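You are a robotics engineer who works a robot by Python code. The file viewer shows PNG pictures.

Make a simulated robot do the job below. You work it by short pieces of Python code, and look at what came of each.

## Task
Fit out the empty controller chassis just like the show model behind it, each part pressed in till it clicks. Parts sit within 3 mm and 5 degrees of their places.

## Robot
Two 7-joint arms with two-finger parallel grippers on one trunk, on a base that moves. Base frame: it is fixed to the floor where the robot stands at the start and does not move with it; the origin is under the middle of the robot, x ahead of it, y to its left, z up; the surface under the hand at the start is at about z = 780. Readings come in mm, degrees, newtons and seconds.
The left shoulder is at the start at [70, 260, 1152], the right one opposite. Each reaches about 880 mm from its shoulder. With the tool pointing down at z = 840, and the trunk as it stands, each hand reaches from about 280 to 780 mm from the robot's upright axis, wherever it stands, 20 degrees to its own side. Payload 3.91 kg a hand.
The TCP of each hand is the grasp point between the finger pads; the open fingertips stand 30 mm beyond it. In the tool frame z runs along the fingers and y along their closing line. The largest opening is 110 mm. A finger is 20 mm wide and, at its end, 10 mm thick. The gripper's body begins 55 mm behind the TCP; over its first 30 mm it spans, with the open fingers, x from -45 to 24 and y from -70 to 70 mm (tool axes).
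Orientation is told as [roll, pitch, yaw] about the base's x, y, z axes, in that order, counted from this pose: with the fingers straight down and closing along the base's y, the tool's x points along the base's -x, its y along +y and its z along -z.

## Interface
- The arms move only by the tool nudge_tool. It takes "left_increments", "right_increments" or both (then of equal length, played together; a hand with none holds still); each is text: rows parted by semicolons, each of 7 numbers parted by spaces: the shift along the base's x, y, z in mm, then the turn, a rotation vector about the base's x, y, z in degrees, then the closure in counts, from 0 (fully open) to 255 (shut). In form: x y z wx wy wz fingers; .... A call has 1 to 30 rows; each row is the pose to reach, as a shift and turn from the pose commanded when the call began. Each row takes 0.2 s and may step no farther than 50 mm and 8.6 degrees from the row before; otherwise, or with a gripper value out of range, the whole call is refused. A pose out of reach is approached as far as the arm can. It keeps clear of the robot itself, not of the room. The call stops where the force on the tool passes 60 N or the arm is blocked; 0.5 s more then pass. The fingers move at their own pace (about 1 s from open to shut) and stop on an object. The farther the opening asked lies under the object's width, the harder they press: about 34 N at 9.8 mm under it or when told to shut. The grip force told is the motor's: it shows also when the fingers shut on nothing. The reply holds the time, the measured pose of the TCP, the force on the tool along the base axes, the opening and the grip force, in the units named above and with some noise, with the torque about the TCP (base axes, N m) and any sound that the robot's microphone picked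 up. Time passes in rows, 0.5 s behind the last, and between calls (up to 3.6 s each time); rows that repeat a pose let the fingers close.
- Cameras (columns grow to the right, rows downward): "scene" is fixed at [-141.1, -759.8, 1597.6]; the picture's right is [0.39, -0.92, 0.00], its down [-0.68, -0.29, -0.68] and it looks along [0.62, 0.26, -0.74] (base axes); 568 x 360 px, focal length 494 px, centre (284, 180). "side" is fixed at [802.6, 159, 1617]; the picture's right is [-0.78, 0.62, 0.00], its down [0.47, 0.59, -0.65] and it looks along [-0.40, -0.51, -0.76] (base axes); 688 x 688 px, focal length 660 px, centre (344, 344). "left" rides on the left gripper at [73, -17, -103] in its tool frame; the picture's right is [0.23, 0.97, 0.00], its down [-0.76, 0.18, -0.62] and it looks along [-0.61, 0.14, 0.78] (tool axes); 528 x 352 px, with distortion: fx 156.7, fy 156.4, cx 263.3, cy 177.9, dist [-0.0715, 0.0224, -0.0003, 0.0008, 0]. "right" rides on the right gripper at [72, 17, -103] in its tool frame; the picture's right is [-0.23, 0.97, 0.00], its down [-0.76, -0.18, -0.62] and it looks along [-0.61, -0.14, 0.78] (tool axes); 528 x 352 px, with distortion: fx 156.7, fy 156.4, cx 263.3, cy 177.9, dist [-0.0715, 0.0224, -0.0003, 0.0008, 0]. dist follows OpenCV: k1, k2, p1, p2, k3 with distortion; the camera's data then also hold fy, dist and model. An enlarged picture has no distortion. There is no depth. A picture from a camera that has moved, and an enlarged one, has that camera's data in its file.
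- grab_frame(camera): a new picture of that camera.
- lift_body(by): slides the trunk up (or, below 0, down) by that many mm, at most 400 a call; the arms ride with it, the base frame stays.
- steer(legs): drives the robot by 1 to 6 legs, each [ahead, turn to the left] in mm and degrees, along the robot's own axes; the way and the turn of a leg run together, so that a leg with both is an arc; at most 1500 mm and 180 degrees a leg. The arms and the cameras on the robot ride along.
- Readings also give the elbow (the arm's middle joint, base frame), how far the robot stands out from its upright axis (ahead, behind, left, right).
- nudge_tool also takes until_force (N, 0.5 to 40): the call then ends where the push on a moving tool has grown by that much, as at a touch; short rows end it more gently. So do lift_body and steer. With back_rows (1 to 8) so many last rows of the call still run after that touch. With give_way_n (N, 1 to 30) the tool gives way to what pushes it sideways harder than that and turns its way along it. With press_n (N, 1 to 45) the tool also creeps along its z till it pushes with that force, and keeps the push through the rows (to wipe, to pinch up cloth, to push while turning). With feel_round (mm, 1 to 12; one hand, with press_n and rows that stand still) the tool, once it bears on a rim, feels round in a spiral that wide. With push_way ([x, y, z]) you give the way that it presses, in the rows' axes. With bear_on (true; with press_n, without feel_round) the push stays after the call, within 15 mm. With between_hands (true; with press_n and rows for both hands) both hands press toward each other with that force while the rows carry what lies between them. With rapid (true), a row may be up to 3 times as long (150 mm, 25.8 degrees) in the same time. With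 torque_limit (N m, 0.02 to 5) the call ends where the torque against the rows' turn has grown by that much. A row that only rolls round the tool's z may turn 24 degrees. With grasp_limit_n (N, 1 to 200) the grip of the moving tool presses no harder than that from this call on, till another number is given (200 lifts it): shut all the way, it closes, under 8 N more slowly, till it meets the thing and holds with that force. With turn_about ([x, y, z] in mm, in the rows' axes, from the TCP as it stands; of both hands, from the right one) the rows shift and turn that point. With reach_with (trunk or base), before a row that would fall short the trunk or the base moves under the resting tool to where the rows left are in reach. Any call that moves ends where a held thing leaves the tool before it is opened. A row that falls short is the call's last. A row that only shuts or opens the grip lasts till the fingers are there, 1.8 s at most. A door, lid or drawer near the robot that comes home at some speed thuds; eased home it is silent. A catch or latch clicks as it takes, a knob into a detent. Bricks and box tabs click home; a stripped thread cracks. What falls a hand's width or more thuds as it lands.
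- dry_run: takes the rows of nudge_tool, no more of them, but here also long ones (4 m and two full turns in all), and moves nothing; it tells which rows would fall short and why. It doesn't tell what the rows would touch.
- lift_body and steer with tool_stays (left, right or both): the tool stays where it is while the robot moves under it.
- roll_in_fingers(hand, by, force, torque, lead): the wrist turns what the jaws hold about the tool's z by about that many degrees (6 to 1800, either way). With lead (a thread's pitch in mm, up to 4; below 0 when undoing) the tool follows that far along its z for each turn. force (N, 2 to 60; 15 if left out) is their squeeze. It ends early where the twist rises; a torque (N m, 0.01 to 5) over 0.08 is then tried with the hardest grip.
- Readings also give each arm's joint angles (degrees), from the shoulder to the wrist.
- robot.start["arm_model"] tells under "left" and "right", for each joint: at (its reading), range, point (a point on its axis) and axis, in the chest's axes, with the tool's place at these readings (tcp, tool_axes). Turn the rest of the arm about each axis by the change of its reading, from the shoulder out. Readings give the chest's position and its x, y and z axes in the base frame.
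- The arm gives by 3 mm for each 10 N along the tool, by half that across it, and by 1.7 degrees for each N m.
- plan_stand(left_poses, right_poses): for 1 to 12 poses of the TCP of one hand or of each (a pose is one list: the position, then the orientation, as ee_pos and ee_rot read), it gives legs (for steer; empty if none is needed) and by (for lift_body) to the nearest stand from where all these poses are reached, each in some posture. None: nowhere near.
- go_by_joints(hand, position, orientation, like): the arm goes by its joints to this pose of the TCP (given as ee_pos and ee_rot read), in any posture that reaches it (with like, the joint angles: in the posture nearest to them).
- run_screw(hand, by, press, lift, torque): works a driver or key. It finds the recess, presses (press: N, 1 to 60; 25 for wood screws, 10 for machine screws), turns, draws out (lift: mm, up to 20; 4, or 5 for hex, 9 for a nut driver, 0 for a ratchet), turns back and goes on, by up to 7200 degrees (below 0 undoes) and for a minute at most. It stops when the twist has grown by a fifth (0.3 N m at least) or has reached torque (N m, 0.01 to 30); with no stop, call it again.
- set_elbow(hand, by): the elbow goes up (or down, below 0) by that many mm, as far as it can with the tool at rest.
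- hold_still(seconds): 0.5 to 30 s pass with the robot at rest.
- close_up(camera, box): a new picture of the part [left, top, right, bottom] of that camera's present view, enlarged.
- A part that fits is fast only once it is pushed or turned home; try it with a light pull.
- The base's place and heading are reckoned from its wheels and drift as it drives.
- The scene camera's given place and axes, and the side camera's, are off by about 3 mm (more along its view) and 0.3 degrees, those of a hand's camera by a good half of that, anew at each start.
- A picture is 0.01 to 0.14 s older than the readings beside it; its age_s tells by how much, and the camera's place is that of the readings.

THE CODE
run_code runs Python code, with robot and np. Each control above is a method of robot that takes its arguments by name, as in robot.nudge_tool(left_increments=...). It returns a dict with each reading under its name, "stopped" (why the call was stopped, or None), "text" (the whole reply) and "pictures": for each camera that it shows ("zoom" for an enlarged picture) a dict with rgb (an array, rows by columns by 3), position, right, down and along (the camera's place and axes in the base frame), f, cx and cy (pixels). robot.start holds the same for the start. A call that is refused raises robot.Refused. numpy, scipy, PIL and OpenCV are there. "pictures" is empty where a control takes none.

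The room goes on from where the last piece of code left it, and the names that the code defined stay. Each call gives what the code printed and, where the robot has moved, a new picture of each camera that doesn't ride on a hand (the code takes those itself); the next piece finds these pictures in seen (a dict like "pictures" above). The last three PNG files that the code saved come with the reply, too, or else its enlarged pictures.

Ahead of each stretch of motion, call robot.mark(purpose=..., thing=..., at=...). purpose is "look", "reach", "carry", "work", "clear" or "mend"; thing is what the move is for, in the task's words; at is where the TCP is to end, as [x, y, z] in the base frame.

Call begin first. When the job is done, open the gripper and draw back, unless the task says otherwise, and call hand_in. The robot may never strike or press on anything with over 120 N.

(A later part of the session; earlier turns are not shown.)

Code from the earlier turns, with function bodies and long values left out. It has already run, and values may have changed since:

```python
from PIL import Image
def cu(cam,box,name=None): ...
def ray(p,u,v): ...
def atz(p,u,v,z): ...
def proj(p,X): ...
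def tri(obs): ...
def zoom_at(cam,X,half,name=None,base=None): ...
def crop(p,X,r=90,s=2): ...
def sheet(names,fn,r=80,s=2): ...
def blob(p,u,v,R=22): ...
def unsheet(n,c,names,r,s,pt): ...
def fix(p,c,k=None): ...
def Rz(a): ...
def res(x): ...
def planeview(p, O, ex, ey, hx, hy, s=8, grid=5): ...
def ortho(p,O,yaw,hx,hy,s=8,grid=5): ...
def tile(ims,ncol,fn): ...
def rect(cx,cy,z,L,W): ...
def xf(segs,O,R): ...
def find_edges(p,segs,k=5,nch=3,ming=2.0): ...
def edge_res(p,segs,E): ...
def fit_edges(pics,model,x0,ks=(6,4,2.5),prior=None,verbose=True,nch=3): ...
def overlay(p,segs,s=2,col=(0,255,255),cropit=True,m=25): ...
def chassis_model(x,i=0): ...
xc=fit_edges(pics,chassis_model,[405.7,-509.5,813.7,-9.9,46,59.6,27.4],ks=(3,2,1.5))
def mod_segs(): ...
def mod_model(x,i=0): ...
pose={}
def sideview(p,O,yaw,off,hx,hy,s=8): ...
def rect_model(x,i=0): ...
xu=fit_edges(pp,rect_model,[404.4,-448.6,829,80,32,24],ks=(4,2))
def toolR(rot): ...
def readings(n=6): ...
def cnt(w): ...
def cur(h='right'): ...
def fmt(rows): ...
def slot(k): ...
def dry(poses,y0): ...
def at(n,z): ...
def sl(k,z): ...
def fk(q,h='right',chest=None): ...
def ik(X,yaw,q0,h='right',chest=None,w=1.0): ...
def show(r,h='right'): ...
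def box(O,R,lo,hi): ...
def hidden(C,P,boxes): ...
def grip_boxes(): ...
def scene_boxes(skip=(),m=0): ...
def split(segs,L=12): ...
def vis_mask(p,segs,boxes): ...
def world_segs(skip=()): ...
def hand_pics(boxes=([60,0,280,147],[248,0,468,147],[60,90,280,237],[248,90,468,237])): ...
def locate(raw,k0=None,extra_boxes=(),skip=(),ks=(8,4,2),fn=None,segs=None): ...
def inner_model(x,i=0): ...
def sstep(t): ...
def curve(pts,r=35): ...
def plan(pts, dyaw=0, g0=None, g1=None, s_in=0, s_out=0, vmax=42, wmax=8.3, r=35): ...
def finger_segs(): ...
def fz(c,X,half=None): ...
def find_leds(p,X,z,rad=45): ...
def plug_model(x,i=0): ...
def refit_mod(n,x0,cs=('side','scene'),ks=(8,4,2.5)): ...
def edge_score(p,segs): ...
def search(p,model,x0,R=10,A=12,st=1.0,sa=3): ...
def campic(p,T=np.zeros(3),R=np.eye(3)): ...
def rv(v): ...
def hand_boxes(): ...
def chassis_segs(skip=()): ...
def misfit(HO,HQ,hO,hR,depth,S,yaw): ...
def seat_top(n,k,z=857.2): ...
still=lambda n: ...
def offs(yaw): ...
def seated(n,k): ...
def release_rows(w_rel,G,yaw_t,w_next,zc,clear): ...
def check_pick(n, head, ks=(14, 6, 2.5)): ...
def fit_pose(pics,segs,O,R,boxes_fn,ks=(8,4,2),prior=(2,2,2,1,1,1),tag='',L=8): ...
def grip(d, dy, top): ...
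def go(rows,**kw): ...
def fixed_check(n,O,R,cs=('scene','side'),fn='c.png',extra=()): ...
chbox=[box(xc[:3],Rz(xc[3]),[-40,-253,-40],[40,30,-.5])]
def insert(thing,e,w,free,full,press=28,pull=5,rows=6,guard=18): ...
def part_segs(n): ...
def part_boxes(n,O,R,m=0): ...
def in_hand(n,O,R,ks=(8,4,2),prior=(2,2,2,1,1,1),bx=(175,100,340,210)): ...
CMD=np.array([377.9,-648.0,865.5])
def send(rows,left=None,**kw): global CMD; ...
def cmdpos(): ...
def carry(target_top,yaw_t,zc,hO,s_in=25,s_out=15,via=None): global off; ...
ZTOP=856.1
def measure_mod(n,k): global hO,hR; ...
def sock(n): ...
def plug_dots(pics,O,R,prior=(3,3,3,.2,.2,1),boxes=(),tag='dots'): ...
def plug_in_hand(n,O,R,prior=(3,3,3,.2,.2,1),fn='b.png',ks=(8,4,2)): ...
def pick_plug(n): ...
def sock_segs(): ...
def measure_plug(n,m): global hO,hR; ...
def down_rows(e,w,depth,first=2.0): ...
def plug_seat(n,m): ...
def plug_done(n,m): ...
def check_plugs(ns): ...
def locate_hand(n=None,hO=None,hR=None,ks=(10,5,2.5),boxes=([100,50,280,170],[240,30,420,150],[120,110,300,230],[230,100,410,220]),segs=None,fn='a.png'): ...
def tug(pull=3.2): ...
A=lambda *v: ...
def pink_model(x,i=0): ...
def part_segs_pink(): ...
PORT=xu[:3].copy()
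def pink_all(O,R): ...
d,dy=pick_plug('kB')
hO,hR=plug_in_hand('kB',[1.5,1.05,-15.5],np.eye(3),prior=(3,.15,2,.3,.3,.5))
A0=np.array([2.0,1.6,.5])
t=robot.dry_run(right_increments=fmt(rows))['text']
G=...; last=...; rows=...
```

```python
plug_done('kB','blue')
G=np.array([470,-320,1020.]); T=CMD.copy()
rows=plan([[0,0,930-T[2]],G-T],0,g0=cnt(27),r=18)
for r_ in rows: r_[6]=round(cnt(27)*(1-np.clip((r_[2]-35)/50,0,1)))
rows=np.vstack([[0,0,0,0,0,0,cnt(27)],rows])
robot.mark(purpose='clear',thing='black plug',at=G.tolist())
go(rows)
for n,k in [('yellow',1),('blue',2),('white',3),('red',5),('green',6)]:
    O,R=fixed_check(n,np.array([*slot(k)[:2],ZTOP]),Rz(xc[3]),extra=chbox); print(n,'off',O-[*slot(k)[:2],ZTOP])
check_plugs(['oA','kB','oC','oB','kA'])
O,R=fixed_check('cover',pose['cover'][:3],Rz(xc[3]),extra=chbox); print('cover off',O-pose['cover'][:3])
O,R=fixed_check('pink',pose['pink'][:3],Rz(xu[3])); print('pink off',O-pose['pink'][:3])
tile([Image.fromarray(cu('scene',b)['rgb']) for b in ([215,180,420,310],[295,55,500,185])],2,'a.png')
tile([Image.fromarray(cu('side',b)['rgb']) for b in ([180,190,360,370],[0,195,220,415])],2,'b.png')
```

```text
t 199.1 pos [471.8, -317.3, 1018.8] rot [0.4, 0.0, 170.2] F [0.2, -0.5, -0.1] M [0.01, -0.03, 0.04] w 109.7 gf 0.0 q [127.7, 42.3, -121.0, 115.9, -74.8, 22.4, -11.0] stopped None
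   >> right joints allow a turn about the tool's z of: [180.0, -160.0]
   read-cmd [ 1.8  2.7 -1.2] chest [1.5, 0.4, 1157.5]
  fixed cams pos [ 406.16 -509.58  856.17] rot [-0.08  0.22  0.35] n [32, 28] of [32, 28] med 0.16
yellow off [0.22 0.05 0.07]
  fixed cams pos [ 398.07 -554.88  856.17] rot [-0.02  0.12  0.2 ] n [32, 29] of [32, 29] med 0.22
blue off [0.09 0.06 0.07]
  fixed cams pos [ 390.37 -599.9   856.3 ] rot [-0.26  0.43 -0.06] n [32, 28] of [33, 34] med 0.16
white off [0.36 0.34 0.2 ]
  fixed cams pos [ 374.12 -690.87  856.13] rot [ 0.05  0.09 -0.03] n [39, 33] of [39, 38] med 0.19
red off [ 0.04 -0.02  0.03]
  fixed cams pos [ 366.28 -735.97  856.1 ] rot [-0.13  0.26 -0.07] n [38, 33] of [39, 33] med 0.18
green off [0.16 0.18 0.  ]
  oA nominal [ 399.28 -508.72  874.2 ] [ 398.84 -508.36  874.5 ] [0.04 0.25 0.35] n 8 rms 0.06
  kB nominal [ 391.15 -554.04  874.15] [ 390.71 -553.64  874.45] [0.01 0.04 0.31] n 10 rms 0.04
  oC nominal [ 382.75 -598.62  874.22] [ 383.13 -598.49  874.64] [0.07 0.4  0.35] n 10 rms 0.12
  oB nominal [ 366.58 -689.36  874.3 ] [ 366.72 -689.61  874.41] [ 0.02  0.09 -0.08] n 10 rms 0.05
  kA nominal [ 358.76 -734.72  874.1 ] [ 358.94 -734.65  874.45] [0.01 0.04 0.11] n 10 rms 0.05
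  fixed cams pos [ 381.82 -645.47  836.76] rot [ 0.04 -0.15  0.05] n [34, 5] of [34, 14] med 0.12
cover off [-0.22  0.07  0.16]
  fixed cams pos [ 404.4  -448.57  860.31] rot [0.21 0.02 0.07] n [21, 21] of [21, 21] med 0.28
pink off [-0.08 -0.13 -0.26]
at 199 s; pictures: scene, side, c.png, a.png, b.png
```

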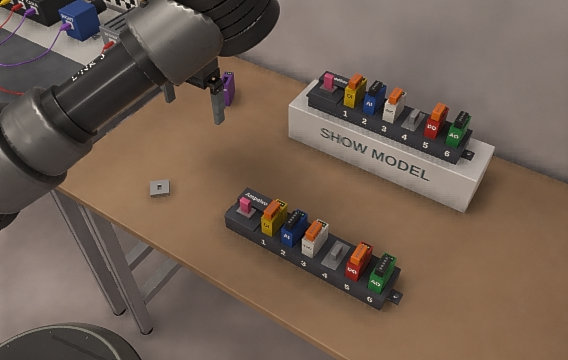

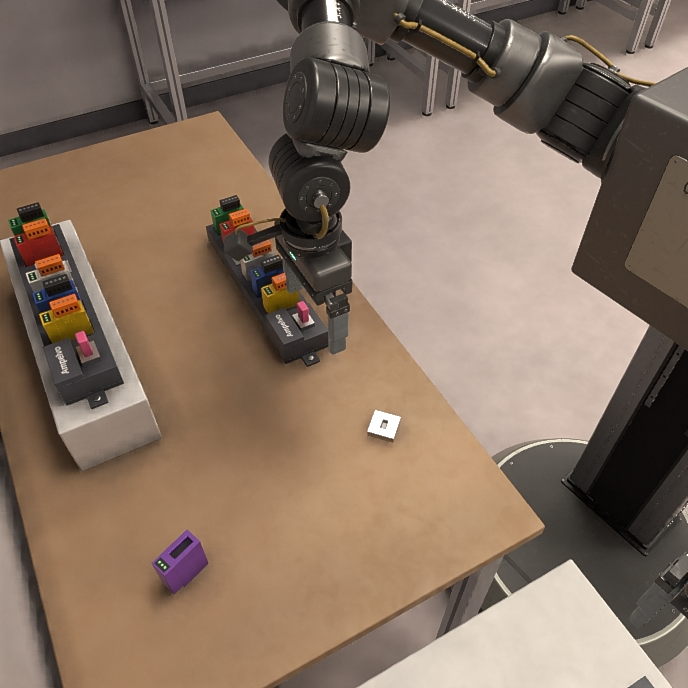

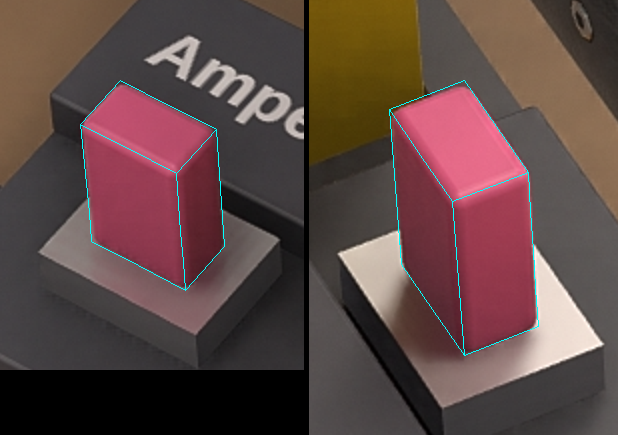

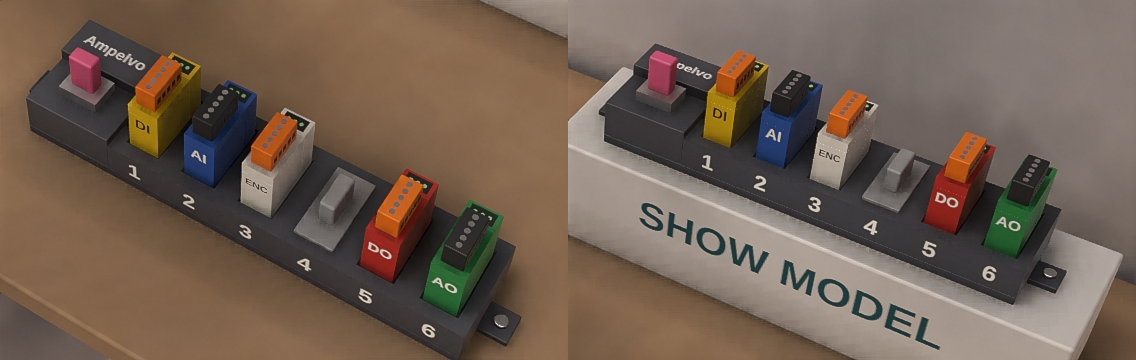

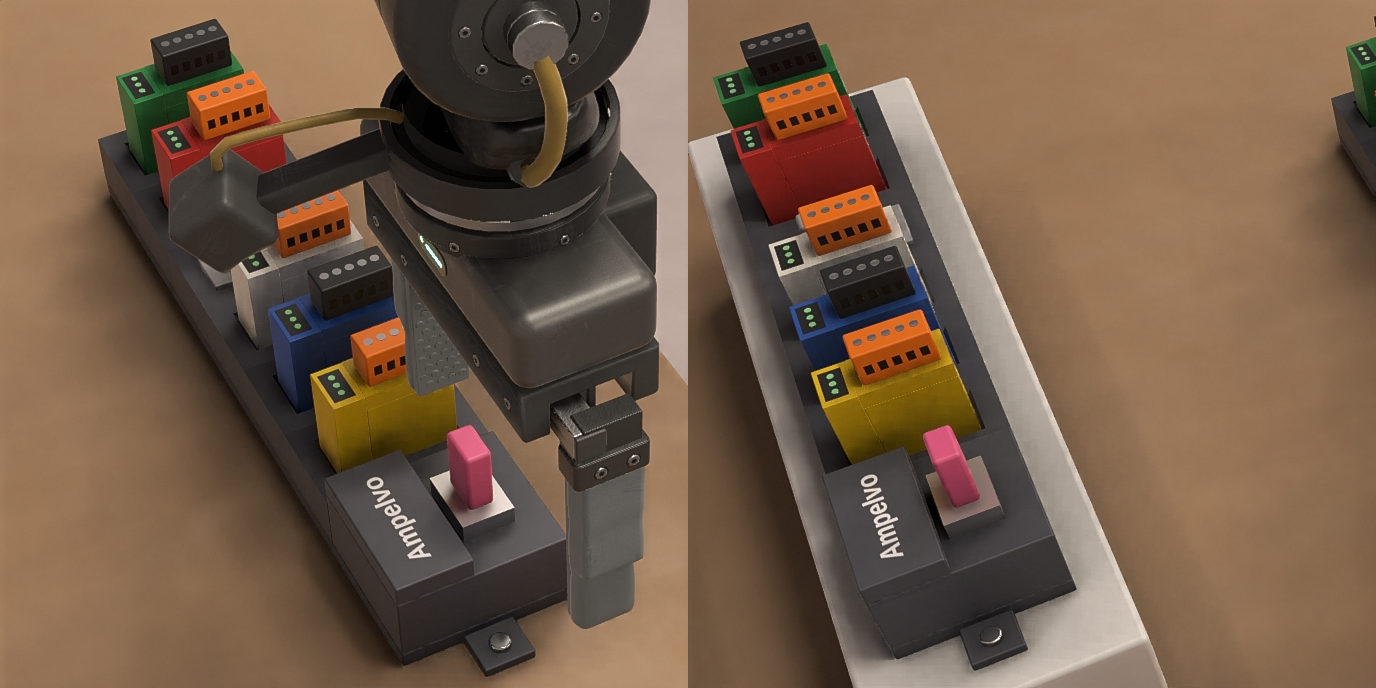

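Request:
hand_in()

```text
Handed in.
```

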